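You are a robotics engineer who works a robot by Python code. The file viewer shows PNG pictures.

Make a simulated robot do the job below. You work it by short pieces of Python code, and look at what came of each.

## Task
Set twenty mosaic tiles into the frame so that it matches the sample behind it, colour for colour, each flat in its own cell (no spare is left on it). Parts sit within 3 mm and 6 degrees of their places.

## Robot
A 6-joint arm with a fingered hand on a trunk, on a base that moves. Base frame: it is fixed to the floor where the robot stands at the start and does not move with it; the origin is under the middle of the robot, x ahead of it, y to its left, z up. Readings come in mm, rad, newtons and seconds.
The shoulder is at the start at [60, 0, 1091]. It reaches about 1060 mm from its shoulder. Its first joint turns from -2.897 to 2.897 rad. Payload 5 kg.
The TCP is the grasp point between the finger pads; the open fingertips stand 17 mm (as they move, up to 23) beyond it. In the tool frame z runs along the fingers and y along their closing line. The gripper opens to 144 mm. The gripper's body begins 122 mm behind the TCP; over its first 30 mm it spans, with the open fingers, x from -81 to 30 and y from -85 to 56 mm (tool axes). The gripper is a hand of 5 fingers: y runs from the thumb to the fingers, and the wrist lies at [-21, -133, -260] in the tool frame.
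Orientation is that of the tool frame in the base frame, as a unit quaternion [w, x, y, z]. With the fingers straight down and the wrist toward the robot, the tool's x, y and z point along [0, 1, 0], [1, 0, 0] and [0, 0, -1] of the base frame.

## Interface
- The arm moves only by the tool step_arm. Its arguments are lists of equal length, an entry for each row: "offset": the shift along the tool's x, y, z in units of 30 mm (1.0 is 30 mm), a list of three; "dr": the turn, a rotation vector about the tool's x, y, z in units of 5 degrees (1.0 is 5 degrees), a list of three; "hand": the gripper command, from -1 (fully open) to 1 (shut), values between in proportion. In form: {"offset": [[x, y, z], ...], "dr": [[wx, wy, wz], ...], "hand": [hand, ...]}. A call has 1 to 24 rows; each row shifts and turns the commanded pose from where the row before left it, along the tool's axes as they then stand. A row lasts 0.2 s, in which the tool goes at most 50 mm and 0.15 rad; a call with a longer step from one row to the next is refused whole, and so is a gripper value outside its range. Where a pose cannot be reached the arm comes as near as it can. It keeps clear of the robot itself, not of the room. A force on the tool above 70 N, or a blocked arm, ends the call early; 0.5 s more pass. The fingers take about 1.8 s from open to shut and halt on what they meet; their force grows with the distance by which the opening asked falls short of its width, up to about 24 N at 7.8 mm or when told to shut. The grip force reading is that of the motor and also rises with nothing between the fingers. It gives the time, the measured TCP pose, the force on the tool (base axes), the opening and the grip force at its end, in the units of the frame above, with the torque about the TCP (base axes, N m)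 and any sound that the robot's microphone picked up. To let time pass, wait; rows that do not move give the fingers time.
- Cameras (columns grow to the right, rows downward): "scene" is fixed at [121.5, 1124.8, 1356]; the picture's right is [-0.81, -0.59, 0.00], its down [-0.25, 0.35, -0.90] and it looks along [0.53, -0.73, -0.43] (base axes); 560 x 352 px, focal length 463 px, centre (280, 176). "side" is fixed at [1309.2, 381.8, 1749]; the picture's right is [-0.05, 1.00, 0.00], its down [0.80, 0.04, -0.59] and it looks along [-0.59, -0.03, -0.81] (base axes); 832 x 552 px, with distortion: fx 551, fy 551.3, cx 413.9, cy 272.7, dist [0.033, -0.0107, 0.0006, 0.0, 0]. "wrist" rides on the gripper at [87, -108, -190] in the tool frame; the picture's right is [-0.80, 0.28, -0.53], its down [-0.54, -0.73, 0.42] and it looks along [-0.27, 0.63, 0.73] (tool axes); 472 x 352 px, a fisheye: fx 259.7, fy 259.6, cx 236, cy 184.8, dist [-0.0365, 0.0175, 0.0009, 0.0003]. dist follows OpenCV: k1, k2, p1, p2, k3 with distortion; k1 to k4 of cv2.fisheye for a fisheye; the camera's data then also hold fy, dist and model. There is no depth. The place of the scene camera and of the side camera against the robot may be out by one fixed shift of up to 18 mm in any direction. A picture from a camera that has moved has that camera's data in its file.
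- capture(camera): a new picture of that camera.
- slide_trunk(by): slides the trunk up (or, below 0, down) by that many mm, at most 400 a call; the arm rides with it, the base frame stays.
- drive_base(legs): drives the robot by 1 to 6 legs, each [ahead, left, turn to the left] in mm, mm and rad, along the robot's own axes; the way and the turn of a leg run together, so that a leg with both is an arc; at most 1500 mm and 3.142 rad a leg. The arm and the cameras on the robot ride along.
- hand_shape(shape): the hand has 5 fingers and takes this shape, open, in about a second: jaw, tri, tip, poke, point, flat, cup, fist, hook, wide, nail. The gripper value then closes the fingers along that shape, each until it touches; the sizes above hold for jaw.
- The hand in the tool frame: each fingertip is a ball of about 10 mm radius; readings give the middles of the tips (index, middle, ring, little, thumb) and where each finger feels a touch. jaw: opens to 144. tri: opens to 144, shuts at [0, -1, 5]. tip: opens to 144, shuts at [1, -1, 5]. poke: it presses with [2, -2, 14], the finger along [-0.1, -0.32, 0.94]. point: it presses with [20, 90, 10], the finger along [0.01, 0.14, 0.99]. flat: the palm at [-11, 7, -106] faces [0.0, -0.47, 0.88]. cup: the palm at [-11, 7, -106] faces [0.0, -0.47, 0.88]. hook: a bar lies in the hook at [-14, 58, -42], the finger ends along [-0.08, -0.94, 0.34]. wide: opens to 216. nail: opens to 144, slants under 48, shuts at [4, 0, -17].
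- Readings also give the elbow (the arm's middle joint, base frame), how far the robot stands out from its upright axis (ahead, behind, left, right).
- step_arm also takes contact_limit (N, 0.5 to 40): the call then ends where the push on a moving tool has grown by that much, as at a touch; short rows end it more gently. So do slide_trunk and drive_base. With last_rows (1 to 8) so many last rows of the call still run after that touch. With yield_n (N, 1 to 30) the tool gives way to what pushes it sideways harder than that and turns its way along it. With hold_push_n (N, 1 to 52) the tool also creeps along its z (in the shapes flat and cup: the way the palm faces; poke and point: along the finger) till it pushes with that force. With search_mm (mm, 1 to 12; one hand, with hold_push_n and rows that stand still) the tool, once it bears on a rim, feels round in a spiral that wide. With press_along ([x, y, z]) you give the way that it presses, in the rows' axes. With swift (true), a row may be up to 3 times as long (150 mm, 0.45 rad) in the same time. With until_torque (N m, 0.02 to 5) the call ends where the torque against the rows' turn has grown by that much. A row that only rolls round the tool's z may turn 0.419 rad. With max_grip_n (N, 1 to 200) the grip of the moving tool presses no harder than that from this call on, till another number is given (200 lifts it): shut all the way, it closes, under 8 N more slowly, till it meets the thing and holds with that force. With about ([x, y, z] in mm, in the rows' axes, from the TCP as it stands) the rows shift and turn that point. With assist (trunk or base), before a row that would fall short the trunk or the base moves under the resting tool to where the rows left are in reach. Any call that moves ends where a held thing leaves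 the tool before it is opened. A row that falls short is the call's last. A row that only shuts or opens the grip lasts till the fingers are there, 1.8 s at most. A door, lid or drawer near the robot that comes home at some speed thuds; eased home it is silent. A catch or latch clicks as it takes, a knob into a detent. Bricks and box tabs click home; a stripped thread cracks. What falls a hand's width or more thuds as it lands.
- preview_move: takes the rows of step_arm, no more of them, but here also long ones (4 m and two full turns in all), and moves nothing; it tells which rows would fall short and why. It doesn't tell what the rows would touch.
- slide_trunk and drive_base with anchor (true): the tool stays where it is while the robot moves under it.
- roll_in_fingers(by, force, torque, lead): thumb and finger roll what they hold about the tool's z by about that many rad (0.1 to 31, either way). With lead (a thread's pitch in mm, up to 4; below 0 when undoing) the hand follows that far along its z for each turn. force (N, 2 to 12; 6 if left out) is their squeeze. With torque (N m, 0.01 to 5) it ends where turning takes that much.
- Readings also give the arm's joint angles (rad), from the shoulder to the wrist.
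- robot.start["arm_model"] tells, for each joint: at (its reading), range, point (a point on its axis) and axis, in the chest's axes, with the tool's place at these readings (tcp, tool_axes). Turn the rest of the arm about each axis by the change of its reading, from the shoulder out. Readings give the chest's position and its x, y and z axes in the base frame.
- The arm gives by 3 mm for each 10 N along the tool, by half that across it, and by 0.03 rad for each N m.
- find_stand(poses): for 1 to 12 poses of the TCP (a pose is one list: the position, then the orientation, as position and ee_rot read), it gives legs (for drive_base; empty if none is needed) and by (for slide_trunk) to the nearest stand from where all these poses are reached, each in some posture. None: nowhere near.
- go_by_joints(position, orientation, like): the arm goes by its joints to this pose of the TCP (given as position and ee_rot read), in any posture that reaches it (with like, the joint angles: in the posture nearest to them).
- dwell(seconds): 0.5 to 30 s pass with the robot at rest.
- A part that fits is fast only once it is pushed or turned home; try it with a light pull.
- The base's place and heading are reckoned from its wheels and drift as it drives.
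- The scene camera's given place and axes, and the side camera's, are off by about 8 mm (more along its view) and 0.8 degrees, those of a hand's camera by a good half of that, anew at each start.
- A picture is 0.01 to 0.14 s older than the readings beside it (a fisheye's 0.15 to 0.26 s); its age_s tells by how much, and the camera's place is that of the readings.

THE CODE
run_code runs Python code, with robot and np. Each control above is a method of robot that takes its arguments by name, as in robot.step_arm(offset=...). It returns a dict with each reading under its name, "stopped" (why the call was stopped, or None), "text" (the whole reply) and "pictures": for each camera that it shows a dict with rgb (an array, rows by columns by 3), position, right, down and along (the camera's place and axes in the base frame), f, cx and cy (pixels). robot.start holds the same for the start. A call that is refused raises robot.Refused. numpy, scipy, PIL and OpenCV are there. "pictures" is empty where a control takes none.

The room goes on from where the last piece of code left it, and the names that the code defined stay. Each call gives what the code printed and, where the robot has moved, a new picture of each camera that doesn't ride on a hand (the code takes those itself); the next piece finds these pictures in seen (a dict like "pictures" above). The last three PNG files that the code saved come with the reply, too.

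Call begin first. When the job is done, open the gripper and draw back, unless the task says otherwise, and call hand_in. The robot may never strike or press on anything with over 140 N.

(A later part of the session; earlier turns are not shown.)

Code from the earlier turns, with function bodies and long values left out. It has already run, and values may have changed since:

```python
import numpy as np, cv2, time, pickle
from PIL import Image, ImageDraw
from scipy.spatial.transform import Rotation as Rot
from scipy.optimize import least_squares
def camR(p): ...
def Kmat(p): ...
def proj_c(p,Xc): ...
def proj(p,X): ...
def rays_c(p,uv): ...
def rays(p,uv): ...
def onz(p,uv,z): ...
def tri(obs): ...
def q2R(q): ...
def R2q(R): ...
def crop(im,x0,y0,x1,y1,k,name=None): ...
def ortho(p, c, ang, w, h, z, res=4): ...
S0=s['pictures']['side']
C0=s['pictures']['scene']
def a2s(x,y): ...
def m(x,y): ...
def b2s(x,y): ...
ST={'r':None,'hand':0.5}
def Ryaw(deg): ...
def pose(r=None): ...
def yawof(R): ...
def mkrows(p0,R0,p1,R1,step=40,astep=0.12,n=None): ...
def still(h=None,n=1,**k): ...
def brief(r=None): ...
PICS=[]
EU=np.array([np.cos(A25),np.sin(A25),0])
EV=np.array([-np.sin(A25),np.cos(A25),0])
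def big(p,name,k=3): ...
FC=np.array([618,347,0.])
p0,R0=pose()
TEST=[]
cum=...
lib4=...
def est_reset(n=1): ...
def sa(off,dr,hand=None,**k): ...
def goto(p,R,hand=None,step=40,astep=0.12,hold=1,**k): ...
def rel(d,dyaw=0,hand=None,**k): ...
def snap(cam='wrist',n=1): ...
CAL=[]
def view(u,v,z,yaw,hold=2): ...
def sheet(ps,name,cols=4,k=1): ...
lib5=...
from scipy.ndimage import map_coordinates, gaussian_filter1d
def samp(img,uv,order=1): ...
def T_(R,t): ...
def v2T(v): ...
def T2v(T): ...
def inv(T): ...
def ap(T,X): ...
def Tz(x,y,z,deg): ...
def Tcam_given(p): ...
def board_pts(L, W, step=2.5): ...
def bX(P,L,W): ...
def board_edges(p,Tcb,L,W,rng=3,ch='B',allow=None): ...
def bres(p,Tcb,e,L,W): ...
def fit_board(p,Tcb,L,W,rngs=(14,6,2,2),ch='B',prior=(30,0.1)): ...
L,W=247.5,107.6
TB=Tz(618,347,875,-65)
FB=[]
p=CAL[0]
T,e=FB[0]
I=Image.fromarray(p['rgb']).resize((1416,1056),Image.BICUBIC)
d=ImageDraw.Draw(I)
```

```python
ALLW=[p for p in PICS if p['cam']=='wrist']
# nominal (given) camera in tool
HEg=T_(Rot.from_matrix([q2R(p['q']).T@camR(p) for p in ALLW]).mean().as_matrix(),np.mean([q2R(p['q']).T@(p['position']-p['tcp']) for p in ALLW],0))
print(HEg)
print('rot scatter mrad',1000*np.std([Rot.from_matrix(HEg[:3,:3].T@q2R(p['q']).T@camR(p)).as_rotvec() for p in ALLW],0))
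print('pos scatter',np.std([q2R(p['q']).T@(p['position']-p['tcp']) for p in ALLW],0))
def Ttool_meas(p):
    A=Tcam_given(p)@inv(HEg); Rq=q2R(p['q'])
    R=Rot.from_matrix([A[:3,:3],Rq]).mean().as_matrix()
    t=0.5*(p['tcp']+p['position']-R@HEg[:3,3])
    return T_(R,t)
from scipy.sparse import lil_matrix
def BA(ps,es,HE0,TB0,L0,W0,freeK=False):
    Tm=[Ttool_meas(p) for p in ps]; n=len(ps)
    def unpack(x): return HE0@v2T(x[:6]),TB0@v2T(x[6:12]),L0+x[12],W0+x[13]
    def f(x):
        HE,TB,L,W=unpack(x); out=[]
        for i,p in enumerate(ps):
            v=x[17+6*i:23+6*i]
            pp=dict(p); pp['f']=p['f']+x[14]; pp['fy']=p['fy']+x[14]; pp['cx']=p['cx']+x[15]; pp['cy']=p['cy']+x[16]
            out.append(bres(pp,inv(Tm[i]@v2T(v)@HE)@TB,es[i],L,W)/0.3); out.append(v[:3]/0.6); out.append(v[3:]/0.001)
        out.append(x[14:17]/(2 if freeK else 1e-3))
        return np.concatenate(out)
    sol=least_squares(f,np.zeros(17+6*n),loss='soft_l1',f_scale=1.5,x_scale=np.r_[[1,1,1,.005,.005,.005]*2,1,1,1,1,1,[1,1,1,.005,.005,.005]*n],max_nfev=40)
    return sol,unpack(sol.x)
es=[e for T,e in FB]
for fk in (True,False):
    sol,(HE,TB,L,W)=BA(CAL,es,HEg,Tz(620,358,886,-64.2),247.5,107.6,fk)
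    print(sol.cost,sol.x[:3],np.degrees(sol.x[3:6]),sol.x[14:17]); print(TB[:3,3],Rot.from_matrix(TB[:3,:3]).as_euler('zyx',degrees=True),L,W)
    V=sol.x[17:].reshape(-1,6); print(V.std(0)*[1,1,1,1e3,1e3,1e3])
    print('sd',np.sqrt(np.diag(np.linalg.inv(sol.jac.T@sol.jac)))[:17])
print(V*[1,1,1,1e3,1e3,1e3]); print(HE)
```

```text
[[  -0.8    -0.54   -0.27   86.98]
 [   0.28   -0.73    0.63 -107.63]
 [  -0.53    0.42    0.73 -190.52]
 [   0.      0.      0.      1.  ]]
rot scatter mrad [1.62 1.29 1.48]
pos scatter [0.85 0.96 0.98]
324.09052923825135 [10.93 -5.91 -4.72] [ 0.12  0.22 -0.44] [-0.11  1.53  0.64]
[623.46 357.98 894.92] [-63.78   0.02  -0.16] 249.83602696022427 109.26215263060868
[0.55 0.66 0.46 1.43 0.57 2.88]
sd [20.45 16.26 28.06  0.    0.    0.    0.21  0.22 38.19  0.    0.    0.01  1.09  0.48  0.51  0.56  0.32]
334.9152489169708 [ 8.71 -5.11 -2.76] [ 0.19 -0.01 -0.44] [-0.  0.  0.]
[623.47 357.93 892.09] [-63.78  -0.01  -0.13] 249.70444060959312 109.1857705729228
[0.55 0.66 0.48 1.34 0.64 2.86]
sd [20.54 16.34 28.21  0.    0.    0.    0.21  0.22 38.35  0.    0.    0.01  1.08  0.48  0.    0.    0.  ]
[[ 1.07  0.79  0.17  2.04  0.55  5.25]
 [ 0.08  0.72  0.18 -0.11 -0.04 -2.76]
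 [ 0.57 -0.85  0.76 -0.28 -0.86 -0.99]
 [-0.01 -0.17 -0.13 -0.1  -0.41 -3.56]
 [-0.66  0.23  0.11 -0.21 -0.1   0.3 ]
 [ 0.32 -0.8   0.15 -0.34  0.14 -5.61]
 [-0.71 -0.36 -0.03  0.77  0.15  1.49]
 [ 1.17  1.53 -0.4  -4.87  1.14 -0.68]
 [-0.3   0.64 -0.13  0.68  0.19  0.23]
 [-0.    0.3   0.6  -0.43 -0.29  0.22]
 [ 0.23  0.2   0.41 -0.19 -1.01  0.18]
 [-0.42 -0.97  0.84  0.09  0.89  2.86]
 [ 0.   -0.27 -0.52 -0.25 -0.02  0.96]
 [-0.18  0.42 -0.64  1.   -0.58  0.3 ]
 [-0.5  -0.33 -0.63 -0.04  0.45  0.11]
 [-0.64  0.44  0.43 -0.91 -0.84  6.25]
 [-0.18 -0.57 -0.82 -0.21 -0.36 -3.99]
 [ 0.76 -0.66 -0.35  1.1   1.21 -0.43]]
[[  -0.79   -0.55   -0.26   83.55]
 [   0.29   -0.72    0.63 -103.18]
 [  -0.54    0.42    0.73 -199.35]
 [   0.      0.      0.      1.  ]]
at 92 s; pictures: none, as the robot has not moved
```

```python
def tilt(yaw,rx,ry): return Ryaw(yaw)@Rot.from_rotvec(np.radians([rx,ry,0])).as_matrix()
CAL2=[]
for u,v,z,yaw,rx,ry in [(30,-80,985,25,0,0),(0,-80,965,25,20,0),(-10,-90,960,25,30,-15),(50,-80,975,25,0,-25),(60,-70,1000,25,0,18),(90,-70,1010,25,-15,0),(40,0,965,85,25,0),(70,20,975,85,10,-25),(80,40,1000,100,0,15),(30,-80,985,25,0,0)]:
    r=goto(FC+u*EU+v*EV+[0,0,z],tilt(yaw,rx,ry),hold=2); p=snap(); CAL2.append(p)
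    print(p['id'],ST['dev'],r['joint angles'],r['chest position'][2])
sheet(CAL2,'a.png')
es2=[]
for p in CAL2:
    T,e,res=fit_board(p,inv(Tcam_given(p))@Tz(620,358,886,-64.2),L,W,rngs=(20,10,4,2,2)); es2.append(e); print(np.bincount(e['E'],minlength=4),res.std())
sol,(HE,TB,L,W)=BA(CAL+CAL2,es+es2,HEg,Tz(620,358,886,-64.2),247.5,107.6,False)
print(sol.cost,sol.x[:3],np.degrees(sol.x[3:6]),sol.x[14:17]); print(TB[:3,3],Rot.from_matrix(TB[:3,:3]).as_euler('zyx',degrees=True),L,W)
V=sol.x[17:].reshape(-1,6); print(V.std(0)*[1,1,1,1e3,1e3,1e3])
print('sd',np.sqrt(np.diag(np.linalg.inv(sol.jac.T@sol.jac)))[:17])
print(V*[1,1,1,1e3,1e3,1e3]); print(HE)
```

```text
45 [-0.4   0.83 -1.3 ] [0.271, -0.293, 0.0, 2.023, -0.012, 0.93, -0.627] 921.8
46 [ 2.49  1.2  -1.8 ] [0.229, -0.108, 0.0, 1.833, -0.293, 1.325, -0.62] 921.8
47 [-0.97  0.99 -1.9 ] [0.061, -0.024, 0.0, 1.763, -0.681, 1.501, -0.524] 921.8
48 [-1.62 -1.13 -1.8 ] [-0.054, -0.267, 0.0, 2.066, -0.803, 0.878, -0.017] 921.8
49 [ 0.74 -1.02 -0.3 ] [0.421, -0.147, 0.0, 1.904, 0.314, 1.112, -0.866] 921.8
50 [-1.55  0.71  0.7 ] [0.239, -0.309, 0.0, 2.079, 0.23, 0.595, -0.641] 921.8
51 [-1.65  0.6   0.6 ] [0.023, 0.11, 0.0, 1.587, -0.29, 1.609, -1.583] 921.8
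52 [-0.99  0.99 -0.9 ] [-0.01, -0.197, 0.0, 1.958, 0.042, 0.948, -1.573] 921.8
53 [-0.2   0.34 -1.3 ] [0.18, 0.365, 0.0, 1.285, -0.012, 2.044, -2.082] 921.3
54 [ 1.3  -0.17  0.2 ] [0.276, -0.291, 0.0, 2.025, -0.007, 0.929, -0.635] 922.3
[83 97 25 41] 0.07936215151173306
[81 95 20 41] 0.137280927768309
[97 97 23 41] 0.09684724818654136
[93 72 29 14] 0.17055477735940958
[64 76 27 41] 0.05485151647104426
[86 23 15 14] 0.04978779502739133
[69 97 41 41] 0.14960922644476315
[83 94 12 41] 0.0835976449125223
[66 83  0 41] 0.07920959287990655
[83 97 25 41] 0.07669364502836988
2181.855651700586 [ 1.88 -0.51  1.38] [ 0.28  0.63 -0.17] [-0.    0.    0.01]
[623.11 357.75 885.76] [-64.19  -0.15  -0.07] 248.1787524882303 108.60697941244084
[0.42 0.49 0.17 1.01 1.23 1.25]
sd [0.46 0.37 0.68 0.   0.   0.   0.17 0.17 0.76 0.   0.   0.   0.76 0.33 0.   0.   0.01]
[[ 0.53  1.34 -0.33 -1.35  2.3   3.6 ]
 [-0.03  0.41 -0.1  -0.69  0.03  0.32]
 [ 0.04 -0.74  0.11  1.98  0.02 -1.44]
 [ 0.23 -0.39  0.12  1.09  0.46 -1.51]
 [-0.11  0.12 -0.12 -0.09  0.16  0.72]
 [-0.55 -0.56  0.14  0.95 -1.19 -2.12]
 [-1.09 -0.02 -0.06  0.13 -2.1  -1.51]
 [ 0.41  0.33 -0.15 -0.83  1.05  0.95]
 [-0.41  0.09 -0.04 -0.25 -1.09 -0.05]
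 [-0.83  0.54 -0.17 -0.72 -1.09  0.12]
 [ 0.01  0.21  0.23 -0.54 -0.11  0.31]
 [-0.17 -0.14  0.28  0.18 -0.63  0.48]
 [ 0.05  0.16 -0.2  -0.31  0.59  0.3 ]
 [ 0.17  0.36 -0.18 -0.78  0.59  0.87]
 [ 0.18 -0.08 -0.08  0.44  0.82 -0.07]
 [ 0.21  0.53 -0.05 -1.06  0.39  2.39]
 [ 0.22 -0.22  0.03  0.78  0.37 -1.45]
 [ 0.5  -0.08 -0.04  0.21  1.71  0.3 ]
 [-0.25  1.14 -0.24 -2.81 -0.62  1.61]
 [-0.11  0.45 -0.16 -0.94  0.02  0.97]
 [-0.53 -0.67  0.47  1.21 -2.1  -0.87]
 [-0.19 -0.4   0.17  0.63 -1.02 -1.14]
 [ 0.28 -0.55  0.11  1.88  1.08 -0.62]
 [ 0.25 -0.32 -0.02  0.88  1.03 -0.34]
 [-0.2   0.28  0.09 -0.44 -0.87 -0.72]
 [ 0.13  0.24 -0.   -0.44  0.79  0.51]
 [-0.93  0.05 -0.1   0.16 -3.05 -0.82]
 [ 0.6  -0.32  0.05  0.83  2.01 -1.2 ]]
[[  -0.79   -0.55   -0.27   85.38]
 [   0.28   -0.72    0.63 -105.85]
 [  -0.54    0.43    0.72 -190.73]
 [   0.      0.      0.      1.  ]]
at 111 s; pictures: scene, side, a.png
```

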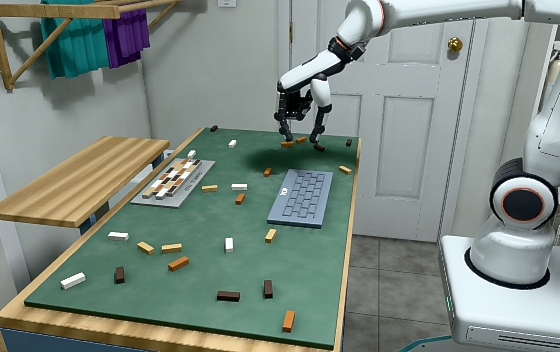

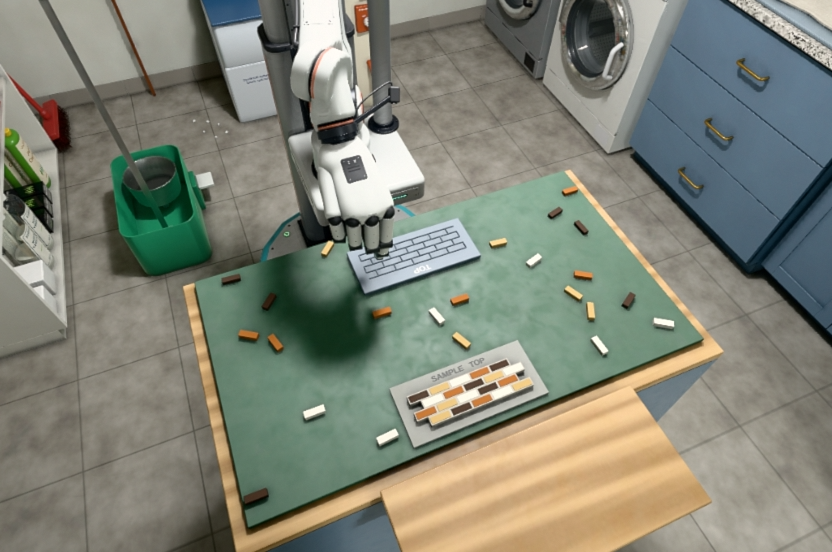

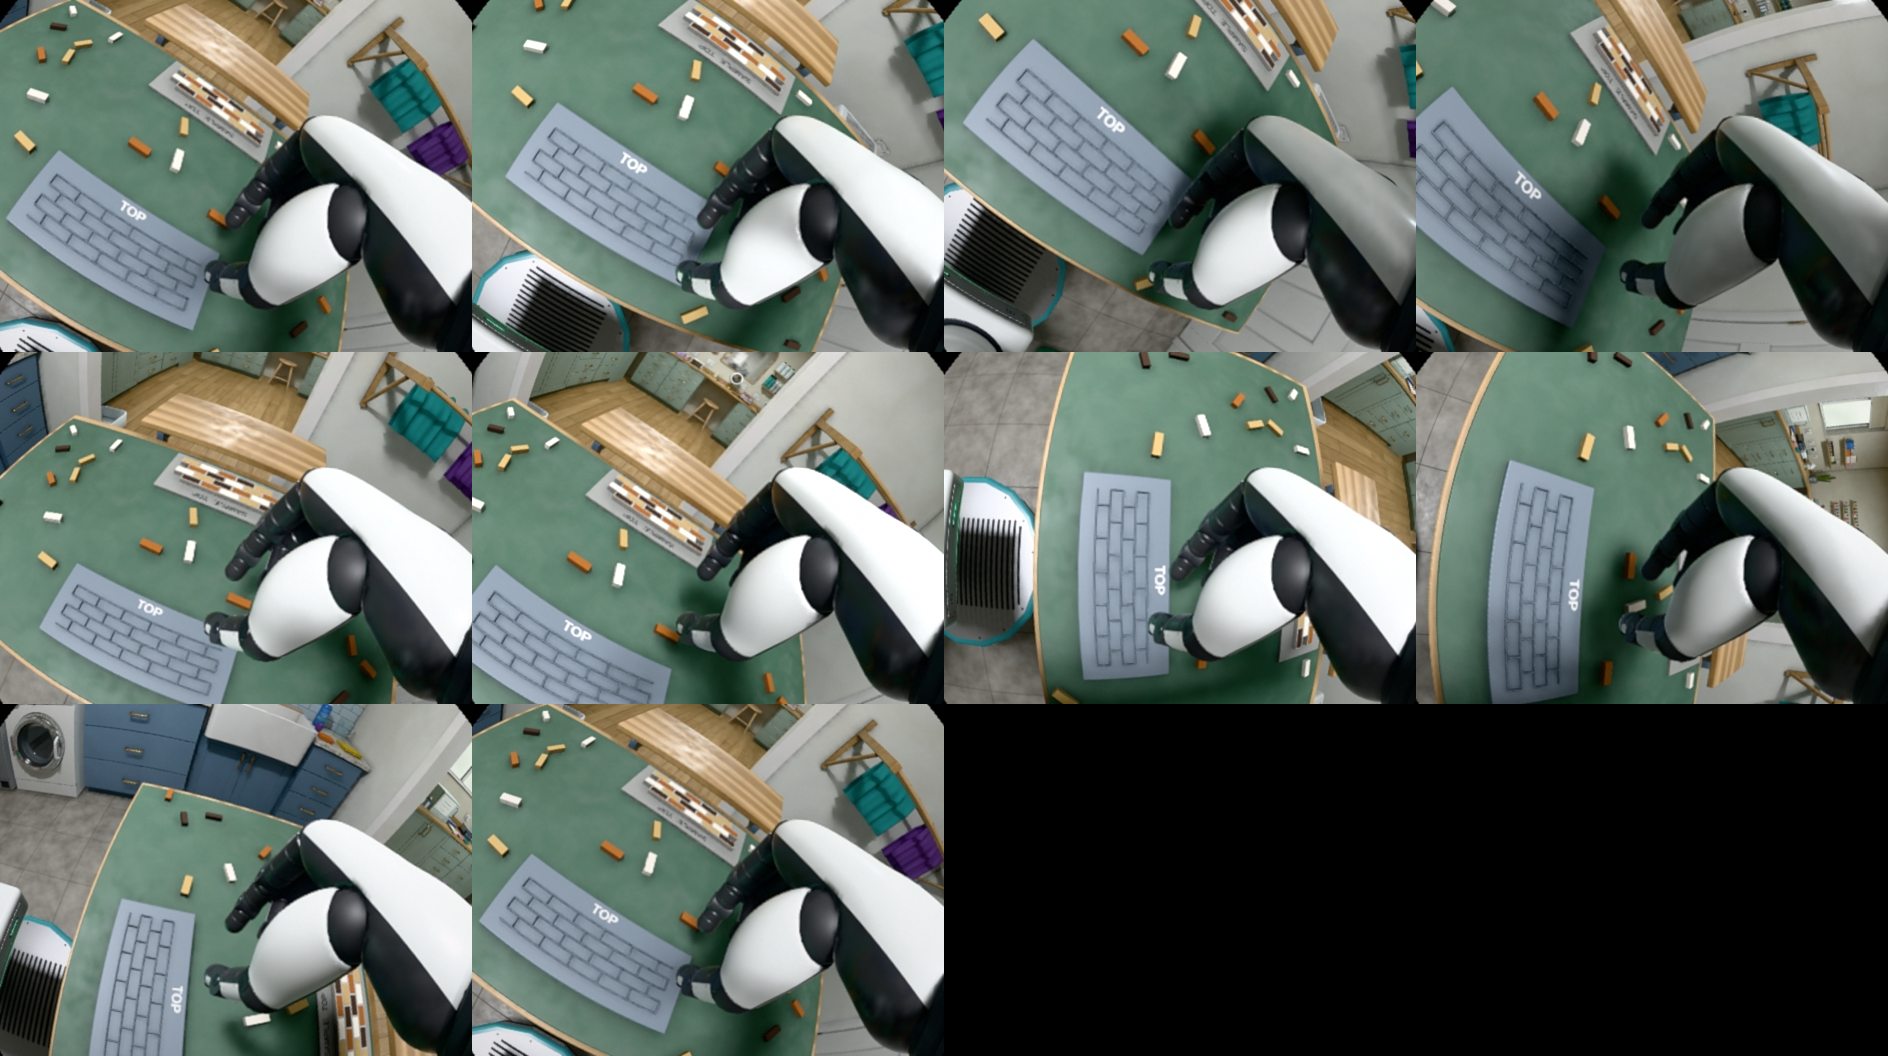

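```python
def clean(p,T,e,L,W,th=0.4):
    r=bres(p,T,e,L,W); k=np.abs(r)<th
    return {a:b[k] for a,b in e.items()}
ps=CAL+CAL2; EE=[]
for p in ps:
    T,e,res=fit_board(p,inv(Ttool_meas(p)@HE)@TB,L,W,rngs=(4,2,2)); EE.append(clean(p,T,e,L,W))
def BA(ps,es,HE0,TB0,L0,W0,freeK=False):
    Tm=[Ttool_meas(p) for p in ps]; n=len(ps)
    def unpack(x): return HE0@v2T(x[:6]),TB0@v2T(x[6:12]),L0+x[12],W0+x[13]
    def f(x):
        HE,TB,L,W=unpack(x); out=[]
        for i,p in enumerate(ps):
            v=x[17+6*i:23+6*i]
            pp=dict(p)
            if freeK: pp['f']=p['f']+x[14]; pp['fy']=p['fy']+x[14]; pp['cx']=p['cx']+x[15]; pp['cy']=p['cy']+x[16]
            out.append(bres(pp,inv(Tm[i]@v2T(v)@HE)@TB,es[i],L,W)/0.3); out.append(v[:3]/0.6); out.append(v[3:]/0.0012)
        out.append(x[14:17]/2)
        return np.concatenate(out)
    sol=least_squares(f,np.zeros(17+6*n),method='lm')
    return sol,unpack(sol.x)
for fk in (True,False):
    sol,(HE,TB,L,W)=BA(ps,EE,HEg,Tz(623,358,886,-64.2),248,108.5,fk)
    print(sol.cost,sol.x[:3],np.degrees(sol.x[3:6]),sol.x[14:17]); print(TB[:3,3],Rot.from_matrix(TB[:3,:3]).as_euler('zyx',degrees=True),L,W)
    V=sol.x[17:].reshape(-1,6); print(V.std(0)*[1,1,1,1e3,1e3,1e3])
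    print('sd',np.sqrt(np.diag(np.linalg.inv(sol.jac.T@sol.jac)))[:17]); print(HE[:3,3])
print(V*[1,1,1,1e3,1e3,1e3])
T0=None
for c,p in TEST:
    T,e,res=fit_board(p,inv(Ttool_meas(p)@HE)@TB,L,W,rngs=(4,2,2)); Tt=TB@inv(T)@inv(HE)
    if T0 is None: T0=Tt
    v=T2v(inv(T0)@Tt); print(c,v[:3],'err',v[:3]-c,v[3:]*1e3)
```

```text
528.2485041158255 [ 4.72 -1.45  2.25] [ 0.    0.38 -0.3 ] [-0.06  1.26  0.81]
[623.41 358.   884.85] [-64.06  -0.08  -0.12] 249.61782633271784 109.16997726718401
[0.75 0.74 0.45 1.12 1.24 2.6 ]
sd [0.45 0.35 0.69 0.   0.   0.   0.15 0.15 0.69 0.   0.   0.   0.7  0.31 0.36 0.4  0.24]
[  83.41 -103.82 -192.01]
543.7378841249941 [ 4.07 -2.    2.22] [ 0.06  0.22 -0.25] [0. 0. 0.]
[623.43 357.96 884.79] [-64.13  -0.12  -0.11] 249.52196746130164 109.12713066498138
[0.75 0.74 0.48 1.14 1.24 2.61]
sd [0.39 0.32 0.59 0.   0.   0.   0.15 0.15 0.69 0.   0.   0.   0.7  0.31 2.   2.   2.  ]
[  84.23 -103.62 -191.91]
[[ 1.14  1.01  0.35  1.46  1.84  5.79]
 [ 0.03  0.69  0.2  -0.22  0.11 -1.73]
 [ 0.38 -0.75  0.8  -0.37 -0.95 -0.24]
 [ 0.24 -0.39 -0.05 -0.24 -0.31 -2.37]
 [-0.56  0.12  0.12 -0.08  0.39  1.25]
 [ 0.02 -0.9   0.23 -0.53  0.19 -4.17]
 [-1.13 -0.26  0.11  1.06  0.37  2.28]
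 [ 1.14  1.69 -0.22 -3.26  1.95  0.05]
 [-0.4   0.53 -0.05  1.06  0.54  1.01]
 [-0.03  0.6   0.86 -0.52 -0.05  1.2 ]
 [ 0.33  0.42  0.59  0.02 -0.74  1.01]
 [-0.48 -0.72  0.96 -0.06  1.4   3.44]
 [ 0.08 -0.22 -0.44 -0.22 -0.07  1.67]
 [-0.01  0.65 -0.49  1.94 -0.91  1.08]
 [-0.46 -0.42 -0.47  0.4   0.62  0.75]
 [-0.47  0.63  0.63  0.02 -0.68  6.75]
 [ 0.11 -0.5  -0.69 -0.35 -0.62 -3.13]
 [ 0.89 -0.51 -0.15  0.93  2.1   0.44]
 [-0.18  1.53 -0.45 -2.08 -1.94 -1.53]
 [-0.34  0.43 -0.61 -0.03  0.03 -0.33]
 [-1.63 -1.46 -0.49  0.66 -1.53 -3.2 ]
 [ 0.13 -0.48  0.13  1.93 -2.49 -3.79]
 [ 0.44 -0.69 -0.26  0.34  0.02  0.93]
 [ 1.21 -0.4  -0.26  0.29  0.79 -0.03]
 [-0.43  0.23  0.51 -2.43 -2.16 -3.23]
 [ 0.61  0.35  0.2  -0.7   1.47 -0.81]
 [-1.82 -0.84 -0.84  0.51 -1.33  0.01]
 [ 1.16 -0.37 -0.24  0.46  1.97 -3.11]]
[0. 0. 0.] [0. 0. 0.] err [0. 0. 0.] [0. 0. 0.]
[1. 0. 0.] [ 0.01  0.02 -0.15] err [-0.99  0.02 -0.15] [-0.08 -0.42  0.05]
[2. 0. 0.] [1.53 0.22 0.36] err [-0.47  0.22  0.36] [ 0.99  0.85 -0.44]
[3. 0. 0.] [ 2.99  0.76 -0.14] err [-0.01  0.76 -0.14] [0.24 0.54 0.02]
[2. 0. 0.] [3.9  1.53 0.14] err [1.9  1.53 0.14] [ 0.39  0.17 -0.23]
[1. 0. 0.] [ 2.89  1.15 -0.41] err [ 1.89  1.15 -0.41] [ 1.03  1.26 -0.64]
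[0. 0. 0.] [ 1.4   1.26 -0.57] err [ 1.4   1.26 -0.57] [ 0.25  0.33 -0.67]
[0. 1. 0.] [ 0.69  1.67 -0.11] err [ 0.69  0.67 -0.11] [ 0.49  0.51 -0.32]
[0. 2. 0.] [ 0.34  2.74 -0.3 ] err [ 0.34  0.74 -0.3 ] [ 0.58  0.64 -0.15]
[0. 3. 0.] [0.74 4.04 0.09] err [0.74 1.04 0.09] [ 0.95  1.12 -0.88]
[0. 2. 0.] [1.22 3.67 0.96] err [1.22 1.67 0.96] [ 0.22  0.27 -0.3 ]
[0. 1. 0.] [1.2  3.43 0.13] err [1.2  2.43 0.13] [ 0.52  0.65 -0.69]
[0. 0. 0.] [1.37 1.98 0.03] err [1.37 1.98 0.03] [ 0.08  0.28 -0.42]
[0. 0. 2.] [1.73 1.59 2.08] err [1.73 1.59 0.08] [ 0.91  0.51 -0.58]
[0. 0. 4.] [1.12 2.18 3.65] err [ 1.12  2.18 -0.35] [ 1.14  1.33 -0.51]
[0. 0. 2.] [0.67 2.13 2.86] err [0.67 2.13 0.86] [ 0.23  0.39 -0.44]
[0. 0. 0.] [0.14 1.58 1.7 ] err [0.14 1.58 1.7 ] [ 0.06  0.04 -0.23]
[10.  0.  0.] [11.04  1.82  0.66] err [1.04 1.82 0.66] [ 1.31 -1.62  0.01]
[0. 0. 0.] [5.7  1.79 0.01] err [5.7  1.79 0.01] [ 0.03 -0.66 -0.17]
[ 0. 10.  0.] [ 0.79 12.31  0.74] err [0.79 2.31 0.74] [ 1.49  1.23 -1.05]
[0. 0. 0.] [ 1.55  0.98 -0.42] err [ 1.55  0.98 -0.42] [-2.64  0.16 -0.34]
[  0.   0. -10.] [  1.53   0.83 -11.28] err [ 1.53  0.83 -1.28] [-1.11  0.25 -0.06]
[0. 0. 0.] [ 0.07  0.59 -1.18] err [ 0.07  0.59 -1.18] [ 0.8   0.74 -0.19]
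at 111 s; pictures: none, as the robot has not moved
```

```python
r=goto(FC-60*EV+30*EU+[0,0,940],25,hold=5)
cum=np.zeros(3); TEST=[]
for d in [(0,0,0),(.5,0,0),(.5,0,0),(1,0,0),(-.5,0,0),(-.5,0,0),(-1,0,0),(0,.5,0),(0,.5,0),(0,1,0),(0,-.5,0),(0,-.5,0),(0,-1,0),(0,0,2),(0,0,2),(0,0,-2),(0,0,-2),(10,0,0),(-10,0,0),(0,10,0),(0,-10,0),(0,0,-10),(0,0,10),(0,0,0)]:
    cum+=d
    r=sa([list(np.array(d)/30)]+[[0,0,0]]*5,[[0,0,0]]*6)
    TEST.append((cum.copy(),snap()))
T0=None
for c,p in TEST:
    T,e,res=fit_board(p,inv(Ttool_meas(p)@HE)@TB,L,W,rngs=(4,2,2)); Tt=TB@inv(T)@inv(HE)
    if T0 is None: T0=Tt
    v=T2v(inv(T0)@Tt); print(c,v[:3],'err',v[:3]-c,v[3:]*1e3, 'meas-vis',Ttool_meas(p)[:3,3]-Tt[:3,3])
```

```text
[0. 0. 0.] [0. 0. 0.] err [0. 0. 0.] [0. 0. 0.] meas-vis [-0.51 -0.41  0.94]
[0.5 0.  0. ] [0.35 0.29 0.36] err [-0.15  0.29  0.36] [-0.33 -0.63  0.19] meas-vis [-0.42 -0.46  0.91]
[1. 0. 0.] [0.64 0.57 0.76] err [-0.36  0.57  0.76] [-0.63 -1.    0.45] meas-vis [ 0.2  -0.92  1.16]
[2. 0. 0.] [1.63 0.08 1.43] err [-0.37  0.08  1.43] [ 0.61  0.93 -0.1 ] meas-vis [ 0.38 -0.72  0.42]
[1.5 0.  0. ] [1.03 0.58 1.8 ] err [-0.47  0.58  1.8 ] [-0.15 -0.16 -0.01] meas-vis [-0.08  0.72  1.48]
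[1. 0. 0.] [-0.66  1.31  2.25] err [-1.66  1.31  2.25] [-0.23  0.03 -0.08] meas-vis [0.15 0.07 0.77]
[0. 0. 0.] [-1.49  0.18  1.88] err [-1.49  0.18  1.88] [ 0.42 -0.1  -0.06] meas-vis [ 0.04 -0.27  0.98]
[0.  0.5 0. ] [-1.51  0.17  1.89] err [-1.51 -0.33  1.89] [0.64 0.07 0.05] meas-vis [ 0.05 -0.25  0.98]
[0. 1. 0.] [-1.01  1.45  2.28] err [-1.01  0.45  2.28] [-0.24 -0.26  0.13] meas-vis [-0.84  0.41 -0.01]
[0. 2. 0.] [-1.56  1.31  2.1 ] err [-1.56 -0.69  2.1 ] [-0.55 -0.98  0.25] meas-vis [-0.38 -0.44  0.55]
[0.  1.5 0. ] [-1.43  1.72  1.62] err [-1.43  0.22  1.62] [-0.01  0.35 -0.12] meas-vis [-0.35 -0.03  0.73]
[0. 1. 0.] [-1.36  1.13  2.1 ] err [-1.36  0.13  2.1 ] [ 0.64  0.42 -0.04] meas-vis [-0.69  0.4   0.65]
[0. 0. 0.] [-1.4  -0.56  2.45] err [-1.4  -0.56  2.45] [-0.25 -0.15  0.23] meas-vis [ 0.04 -0.36  0.19]
[0. 0. 2.] [-1.05 -0.22  3.81] err [-1.05 -0.22  1.81] [-0.28 -0.96  0.34] meas-vis [-0.23 -0.48  0.33]
[0. 0. 4.] [-0.8  -0.45  6.33] err [-0.8  -0.45  2.33] [-0.31 -0.41  0.2 ] meas-vis [-0.29 -0.39  0.83]
[0. 0. 2.] [-1.59 -0.9   4.69] err [-1.59 -0.9   2.69] [-1.1  -1.4   0.36] meas-vis [-0.41 -0.18  0.31]
[0. 0. 0.] [-0.06 -0.4   2.52] err [-0.06 -0.4   2.52] [-0.16 -0.24  0.15] meas-vis [-0.3  -0.57  0.29]
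[10.  0.  0.] [10.26  0.31  2.35] err [0.26 0.31 2.35] [1.34 0.82 0.08] meas-vis [ 0.39 -0.58  0.91]
[0. 0. 0.] [0.12 0.09 3.02] err [0.12 0.09 3.02] [ 0.49 -1.57  7.91] meas-vis [-0.13 -0.17  0.46]
[ 0. 10.  0.] [-1.09 10.61  3.17] err [-1.09  0.61  3.17] [-0.35 -2.2   8.22] meas-vis [-0.38 -0.19  0.7 ]
[0. 0. 0.] [-1.84  0.15  3.51] err [-1.84  0.15  3.51] [ 0.73 -2.05  8.16] meas-vis [-0.77  0.08  0.48]
[  0.   0. -10.] [-1.12 -0.42 -7.27] err [-1.12 -0.42  2.73] [ 0.3  -3.25  8.53] meas-vis [-0.8  -0.19  0.58]
[0. 0. 0.] [ 0.13 -0.15  2.9 ] err [ 0.13 -0.15  2.9 ] [ 0.15 -2.37  8.33] meas-vis [-0.93 -0.04 -0.01]
[0. 0. 0.] [ 0.22 -0.25  2.8 ] err [ 0.22 -0.25  2.8 ] [-0.68 -3.3   8.71] meas-vis [-0.87 -0.16 -0.13]
at 144 s; pictures: scene, side
```

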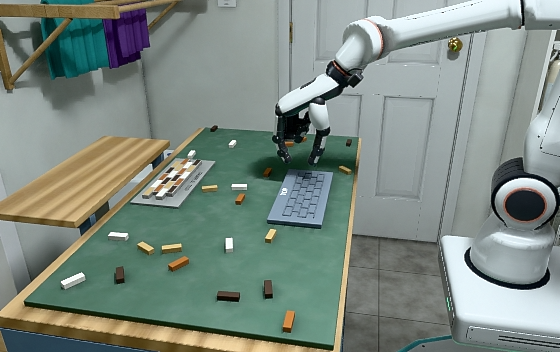

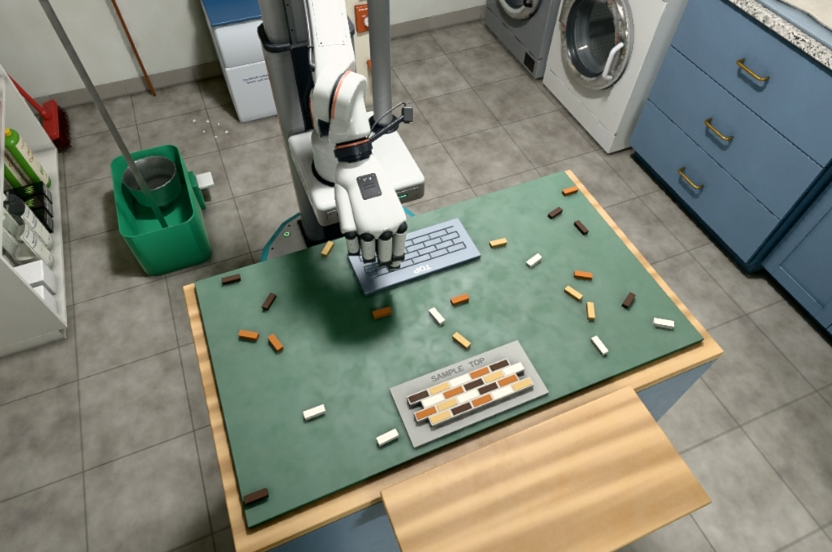

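```python
CAL=[]
for u,v,z,yaw,rx,ry in [(30,-60,935,25,0,0),(70,-90,960,25,0,0),(40,-100,1000,25,0,0),(0,-100,950,0,0,0),(-20,-80,990,-25,0,0),(-70,-40,980,-55,0,0),(0,-60,1000,0,0,0),(70,-20,950,55,0,0),(80,20,960,85,0,0),(90,30,950,115,0,0),(120,60,1000,115,0,0),(80,60,950,135,0,0),(80,-30,1000,70,0,0),
   (30,-80,985,25,0,0),(0,-80,965,25,20,0),(-10,-90,960,25,30,-15),(50,-80,975,25,0,-25),(60,-70,1000,25,0,18),(90,-70,1010,25,-15,0),(40,0,965,85,25,0),(70,20,975,85,10,-25),(80,40,1000,100,0,15),(30,-80,985,25,0,0)]:
    r=goto(FC+u*EU+v*EV+[0,0,z],tilt(yaw,rx,ry),hold=6); p=snap(); CAL.append(p)
EE=[];TT=[]
for p in CAL:
    T,e,res=fit_board(p,inv(Ttool_meas(p)@HE)@TB,L,W,rngs=(6,2,2)); EE.append(clean(p,T,e,L,W)); TT.append(T)
for fk in (True,False):
    sol,(HE,TB,L,W)=BA(CAL,EE,HEg,Tz(623,358,886,-64.2),248,108.5,fk)
    print(sol.cost,sol.x[:3],np.degrees(sol.x[3:6]),sol.x[14:17]); print(TB[:3,3],Rot.from_matrix(TB[:3,:3]).as_euler('zyx',degrees=True),L,W)
    V=sol.x[17:].reshape(-1,6); print(V.std(0)*[1,1,1,1e3,1e3,1e3])
    print('sd',np.sqrt(np.diag(np.linalg.inv(sol.jac.T@sol.jac)))[:17]); print(HE[:3,3])
TCB=[inv(Ttool_meas(p)@v2T(v)@HE)@TB for p,v in zip(CAL,V)]
for p,v in zip(CAL,V):
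    print(p['id'],v*[1,1,1,1e3,1e3,1e3],'true-cmd',T2v(inv(T_(p['cR'],p['cp']))@Ttool_meas(p)@v2T(v))*[1,1,1,1e3,1e3,1e3])
```

```text
331.93448686357465 [ 3.54 -1.09  3.55] [-0.15  0.78 -0.3 ] [0.49 2.54 1.14]
[623.85 357.61 884.21] [-64.21  -0.34  -0.14] 248.10994278171094 108.43632161209459
[0.49 0.45 0.57 0.69 0.57 1.09]
sd [0.5  0.39 0.79 0.   0.   0.   0.18 0.19 0.77 0.   0.   0.   0.91 0.4  0.4  0.41 0.26]
[  83.81 -103.6  -190.28]
367.01305617644147 [ 2.12 -2.03  4.07] [-0.12  0.47 -0.23] [0. 0. 0.]
[623.83 357.53 884.02] [-64.35  -0.38  -0.16] 248.1110619935769 108.42760167928017
[0.49 0.44 0.6  0.89 0.61 1.4 ]
sd [0.44 0.36 0.69 0.   0.   0.   0.18 0.18 0.77 0.   0.   0.   0.9  0.4  2.   2.   2.  ]
[  85.3  -102.99 -189.54]
79 [ 0.5   0.4   0.76  0.45  1.01 -1.01] true-cmd [-0.12  0.58  0.65  1.96  0.7   0.87]
80 [ 0.29  0.12  0.32 -0.32  0.42 -0.45] true-cmd [-1.65 -0.94  1.09  1.6   1.31  1.06]
81 [-0.16  0.36  0.18 -0.18  0.08 -0.9 ] true-cmd [-0.74  1.22  0.84  1.67 -0.1   1.24]
82 [ 0.22  0.17  0.34 -0.26  0.5  -0.43] true-cmd [ 0.25  1.4  -1.29  1.23 -2.51 -1.07]
83 [-0.24 -0.55 -0.06 -0.02 -0.26  0.82] true-cmd [ 1.46  0.91 -1.79 -2.63 -2.06  2.52]
84 [-0.72  0.74 -0.26 -0.8   0.72  0.59] true-cmd [-0.03 -0.42 -1.32 -1.32  1.28  2.49]
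85 [ 0.33 -0.43  0.37  1.82 -0.82 -1.3 ] true-cmd [-0.02 -0.22 -0.38  2.95 -4.6  -0.88]
86 [-1.05  0.16  0.84 -0.08  0.37 -1.31] true-cmd [-1.1   0.29 -1.73 -0.07  0.96  0.45]
87 [-0.64 -0.37 -1.48 -0.01  0.02 -0.22] true-cmd [-1.07 -0.24 -0.92 -3.09 -0.13  1.35]
88 [-0.39  0.67 -0.82  1.91 -0.66  1.95] true-cmd [ 0.03  0.01 -0.82  0.99  2.95  5.67]
89 [ 0.21 -0.22  0.66  0.29 -0.08  2.5 ] true-cmd [ 2.31 -3.26  0.77  0.28 -1.5   4.78]
90 [0.02 0.48 0.33 1.04 0.74 2.78] true-cmd [ 0.71 -1.45  0.08  2.46  1.62  4.61]
91 [ 0.21 -0.11 -0.24 -0.35 -1.02 -0.49] true-cmd [-0.47 -0.85 -0.06 -3.9  -1.53  0.34]
92 [ 0.57 -0.58 -0.38  0.51  0.73 -0.89] true-cmd [-0.18  0.22 -2.31 -2.02 -1.64  0.4 ]
93 [-0.86 -0.6  -1.51 -0.01  0.24 -0.47] true-cmd [-0.6  -1.   -0.82 -1.32 -2.34  3.73]
94 [-0.16 -0.    0.14  0.59  0.2  -1.27] true-cmd [-0.5  -0.86 -1.42  4.02 -2.02 -0.48]
95 [ 0.8   0.02 -0.19  0.01 -1.58 -2.64] true-cmd [-0.05 -0.41 -0.57  1.36 -1.23 -4.18]
96 [-0.11  0.49  0.71 -0.86 -0.67  0.31] true-cmd [ 0.22 -1.6  -0.64 -1.14 -2.28 -1.39]
97 [ 0.57  0.32  0.31 -0.06 -0.33 -0.69] true-cmd [ 0.03 -1.36 -0.96  2.   -2.99 -1.16]
98 [ 0.72 -0.37  0.14 -2.24  0.1   0.43] true-cmd [ 0.15 -0.98 -0.11 -1.7   3.44  0.96]
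99 [ 0.16  0.01  0.19 -1.45  0.18  0.42] true-cmd [ 0.59 -0.58 -0.99  2.85  3.21  0.23]
100 [-0.06 -0.99 -0.25 -0.37 -0.15  3.01] true-cmd [-0.13 -0.3   0.59 -3.57  1.32  3.04]
101 [-0.24  0.27 -0.09  0.4   0.26 -0.73] true-cmd [ 0.46 -0.43 -0.37 -0.26 -1.25 -2.6 ]
at 199 s; pictures: scene, side
```

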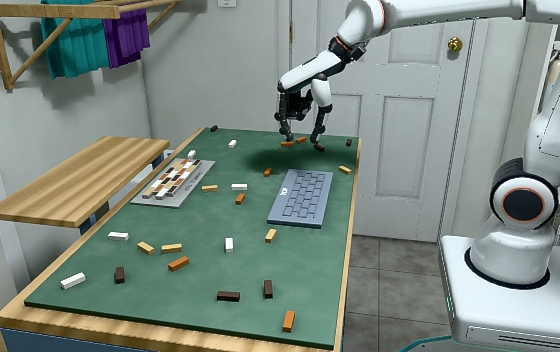

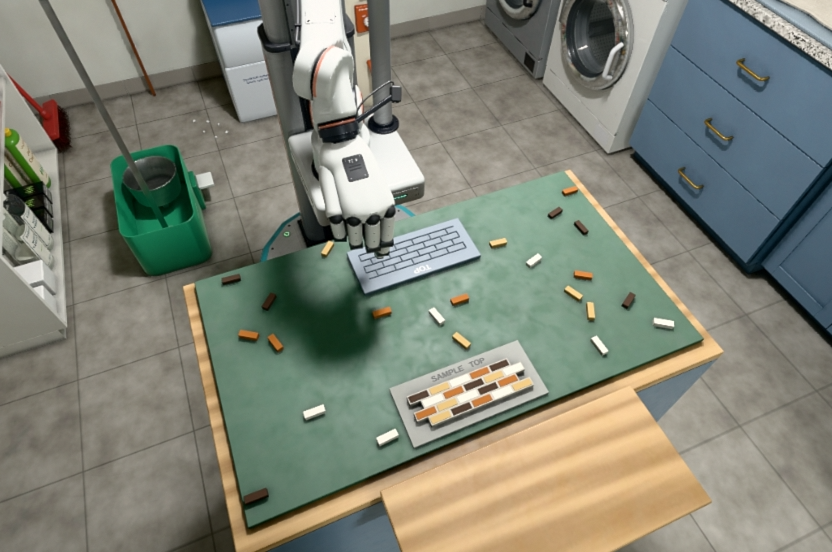

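```python
def rect(p,Tcb,x0,x1,y0,y1,z=0,res=6,img=None):
    U,V=np.meshgrid(x0+(np.arange(int((x1-x0)*res))+.5)/res,y1-(np.arange(int((y1-y0)*res))+.5)/res)
    uv=proj_c(p,ap(Tcb,np.stack([U,V,np.full_like(U,z)],-1).reshape(-1,3))).reshape(U.shape+(2,)).astype(np.float32)
    return cv2.remap(p['rgb'] if img is None else img,uv[...,0],uv[...,1],cv2.INTER_CUBIC)
TV=[fit_board(p,T,L,W,rngs=(2,2))[0] for p,T in zip(CAL,TCB)]
ims=[]
for i in [0,1,9,11,15,5]:
    print(inv(TV[i])[:3,3]); ims.append(rect(CAL[i],TV[i],-130,130,-60,60,res=3.6))
sheet(ims,'a.png',2)
# profiles across the long ribs and the cross ribs
import matplotlib; matplotlib.use('Agg'); import matplotlib.pyplot as plt
```

```text
[-16.98 -80.11 240.8 ]
[ 15.55 -43.47 264.31]
[ 80.04  -6.11 256.61]
[ 75.25  25.42 255.44]
[-37.21 -15.79 265.95]
[-68.55 -14.51 287.16]
Traceback (most recent call last):
  File "code18", line 12, in <module>
    import matplotlib; matplotlib.use('Agg'); import matplotlib.pyplot as plt
    ^^^^^^^^^^^^^^^^^
ModuleNotFoundError: No module named 'matplotlib'
at 199 s; pictures: a.png
```

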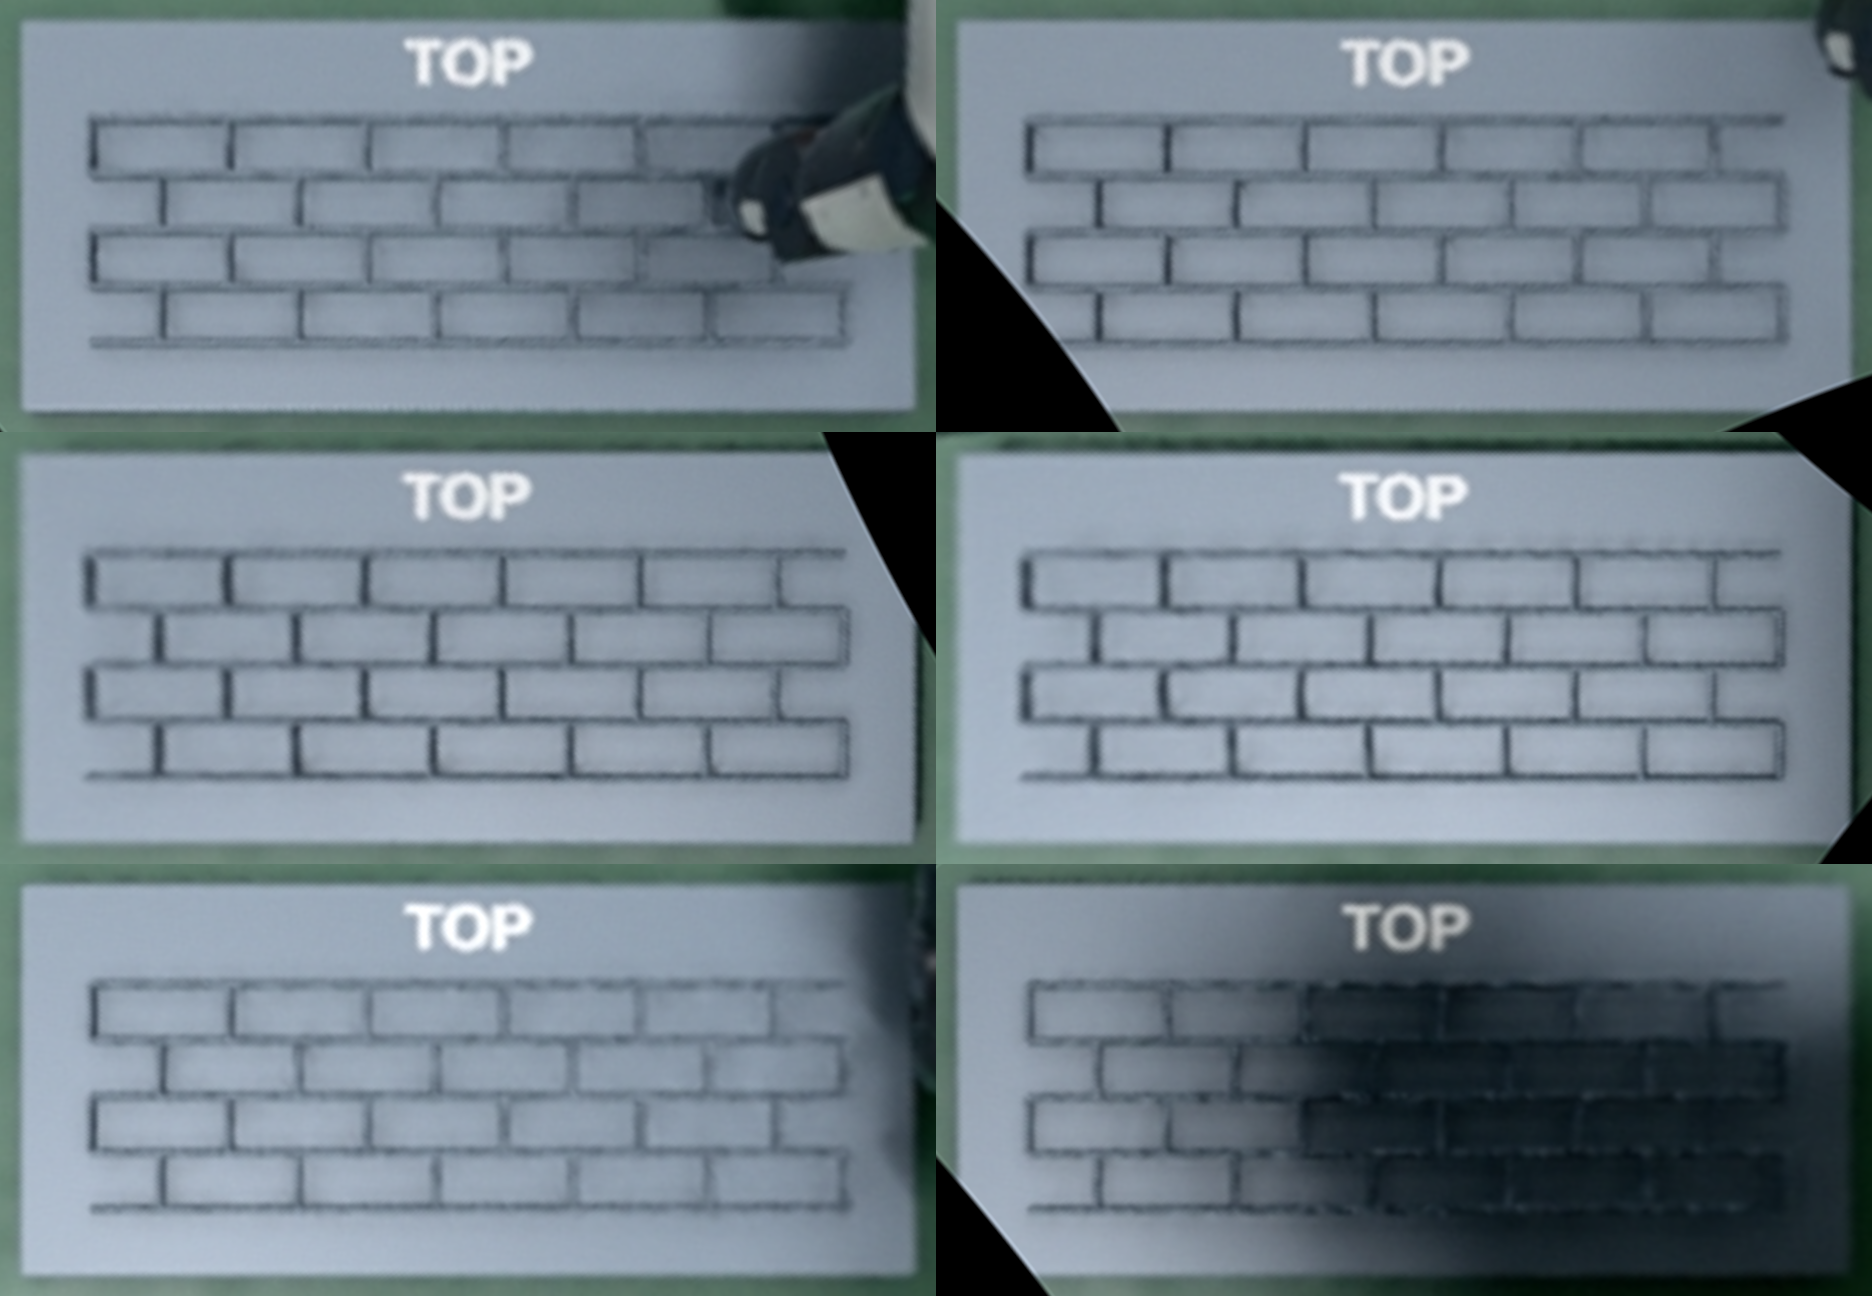

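```python
PX,PY,X0,Y0=38.0,15.5,0.0,-4.6
def cellxy(r,c): return np.array([X0+(c-2)*PX+(-PX/4 if r%2==0 else PX/4),Y0+(1.5-r)*PY])
rowsx=[];rowsy=[]
for p,T in zip(CAL,TV):
    g=p['rgb'].astype(np.float32).mean(2); C=inv(T)[:3,3]
    s=np.arange(-5,5.01,0.1)
    def meas(X):
        uv=proj_c(p,ap(T,X.reshape(-1,3))).reshape(X.shape[:2]+(2,))
        if uv.min()<3 or uv[...,0].max()>468 or uv[...,1].max()>348: return None
        col=samp(p['rgb'].astype(np.float32),uv); 
        if (col[...,2]<1.1*col[...,0]).any(): return None
        pr=samp(g,uv,3).mean(0); a,b=pr[:8].mean(),pr[-8:].mean()
        if min(a,b)<120 or abs(a-b)>10: return None
        d=1-pr/np.linspace(a,b,len(s)); area=d.sum()*0.1; w=np.clip(d-0.4*d.max(),0,None)
        return (w*s).sum()/w.sum(),area,d.max()
    for r_ in range(4):
        for c in range(6):
            x,y=cellxy(r_,c)-[PX/2,0]
            m=meas(np.array([[[x+a,y+t,0] for a in s] for t in np.arange(-3,3.1,1)]))
            if m: rowsx.append((x,(C[0]-x)/C[2],)+m)
    for r_ in range(5):
        for k in range(11):
            y=Y0+(2-r_)*PY; x=(k-5)*PX/2
            m=meas(np.array([[[x+t,y+a,0] for a in s] for t in np.arange(-5,5.1,1)]))
            if m: rowsy.append((y-Y0,(C[1]-y)/C[2],)+m)
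rowsx=np.array(rowsx);rowsy=np.array(rowsy)
for nm,A in (('x',rowsx),('y',rowsy)):
    print(nm,len(A))
    for lo in np.arange(-0.8,0.9,0.1):
        k=(A[:,1]>=lo)&(A[:,1]<lo+.1)
        if k.sum()>3: print('%.2f'%(lo+.05),k.sum(),A[k].mean(0),'%.2f'%A[k,2].std())
    k=np.abs(A[:,1])>0.2
    M=np.c_[np.ones(k.sum()),A[k,0],A[k,1],np.sign(A[k,1])]; print(np.round(np.linalg.lstsq(M,A[k,2],rcond=None)[0],4))
    k=np.abs(A[:,1])<0.15
    M=np.c_[np.ones(k.sum()),A[k,0],A[k,1]]; print(np.round(np.linalg.lstsq(M,A[k,2],rcond=None)[0],4))
sheet([crop(C0['rgb'],262,162,342,232,12),crop(S0['rgb'],410,215,490,285,12)],'a.png',2)
```

```text
x 399
-0.35 17 [76.56 -0.34  0.29  0.77  0.22] 0.22
-0.25 30 [63.97 -0.24  0.55  0.73  0.2 ] 0.31
-0.15 49 [40.91 -0.15  0.73  0.77  0.22] 0.34
-0.05 64 [25.53 -0.05  0.85  0.76  0.25] 0.36
0.05 50 [-3.8   0.05  0.76  0.84  0.3 ] 0.32
0.15 59 [-23.99   0.14   0.75   0.96   0.36] 0.36
0.25 52 [-46.77   0.25   0.63   1.15   0.43] 0.36
0.35 34 [-62.59   0.34   0.44   1.33   0.48] 0.29
0.45 25 [-69.54   0.44   0.13   1.5    0.5 ] 0.25
0.55 9 [-87.61   0.54  -0.09   1.69   0.53] 0.21
0.65 4 [-85.5    0.64  -0.38   1.83   0.55] 0.10
[ 0.49 -0.01 -2.36  0.4 ]
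[ 0.82 -0.   -0.5 ]
y 1039
-0.55 16 [23.25 -0.55 -0.21  0.93  0.28] 0.08
-0.45 10 [ 9.3  -0.45 -0.15  0.88  0.27] 0.11
-0.35 134 [17.35 -0.33 -0.1   0.83  0.24] 0.15
-0.25 231 [10.67 -0.24  0.03  0.8   0.22] 0.18
-0.15 296 [-7.7  -0.15  0.19  0.78  0.22] 0.23
-0.05 185 [-7.29 -0.05  0.09  0.79  0.25] 0.25
0.05 97 [-8.79  0.06 -0.07  0.88  0.3 ] 0.22
0.15 61 [-19.82   0.15  -0.22   1.07   0.38] 0.09
0.25 9 [-31.     0.24  -0.32   1.22   0.45] 0.05
[-0.19 -0.    0.73 -0.44]
[-0.05 -0.01 -1.67]
at 199 s; pictures: a.png
```

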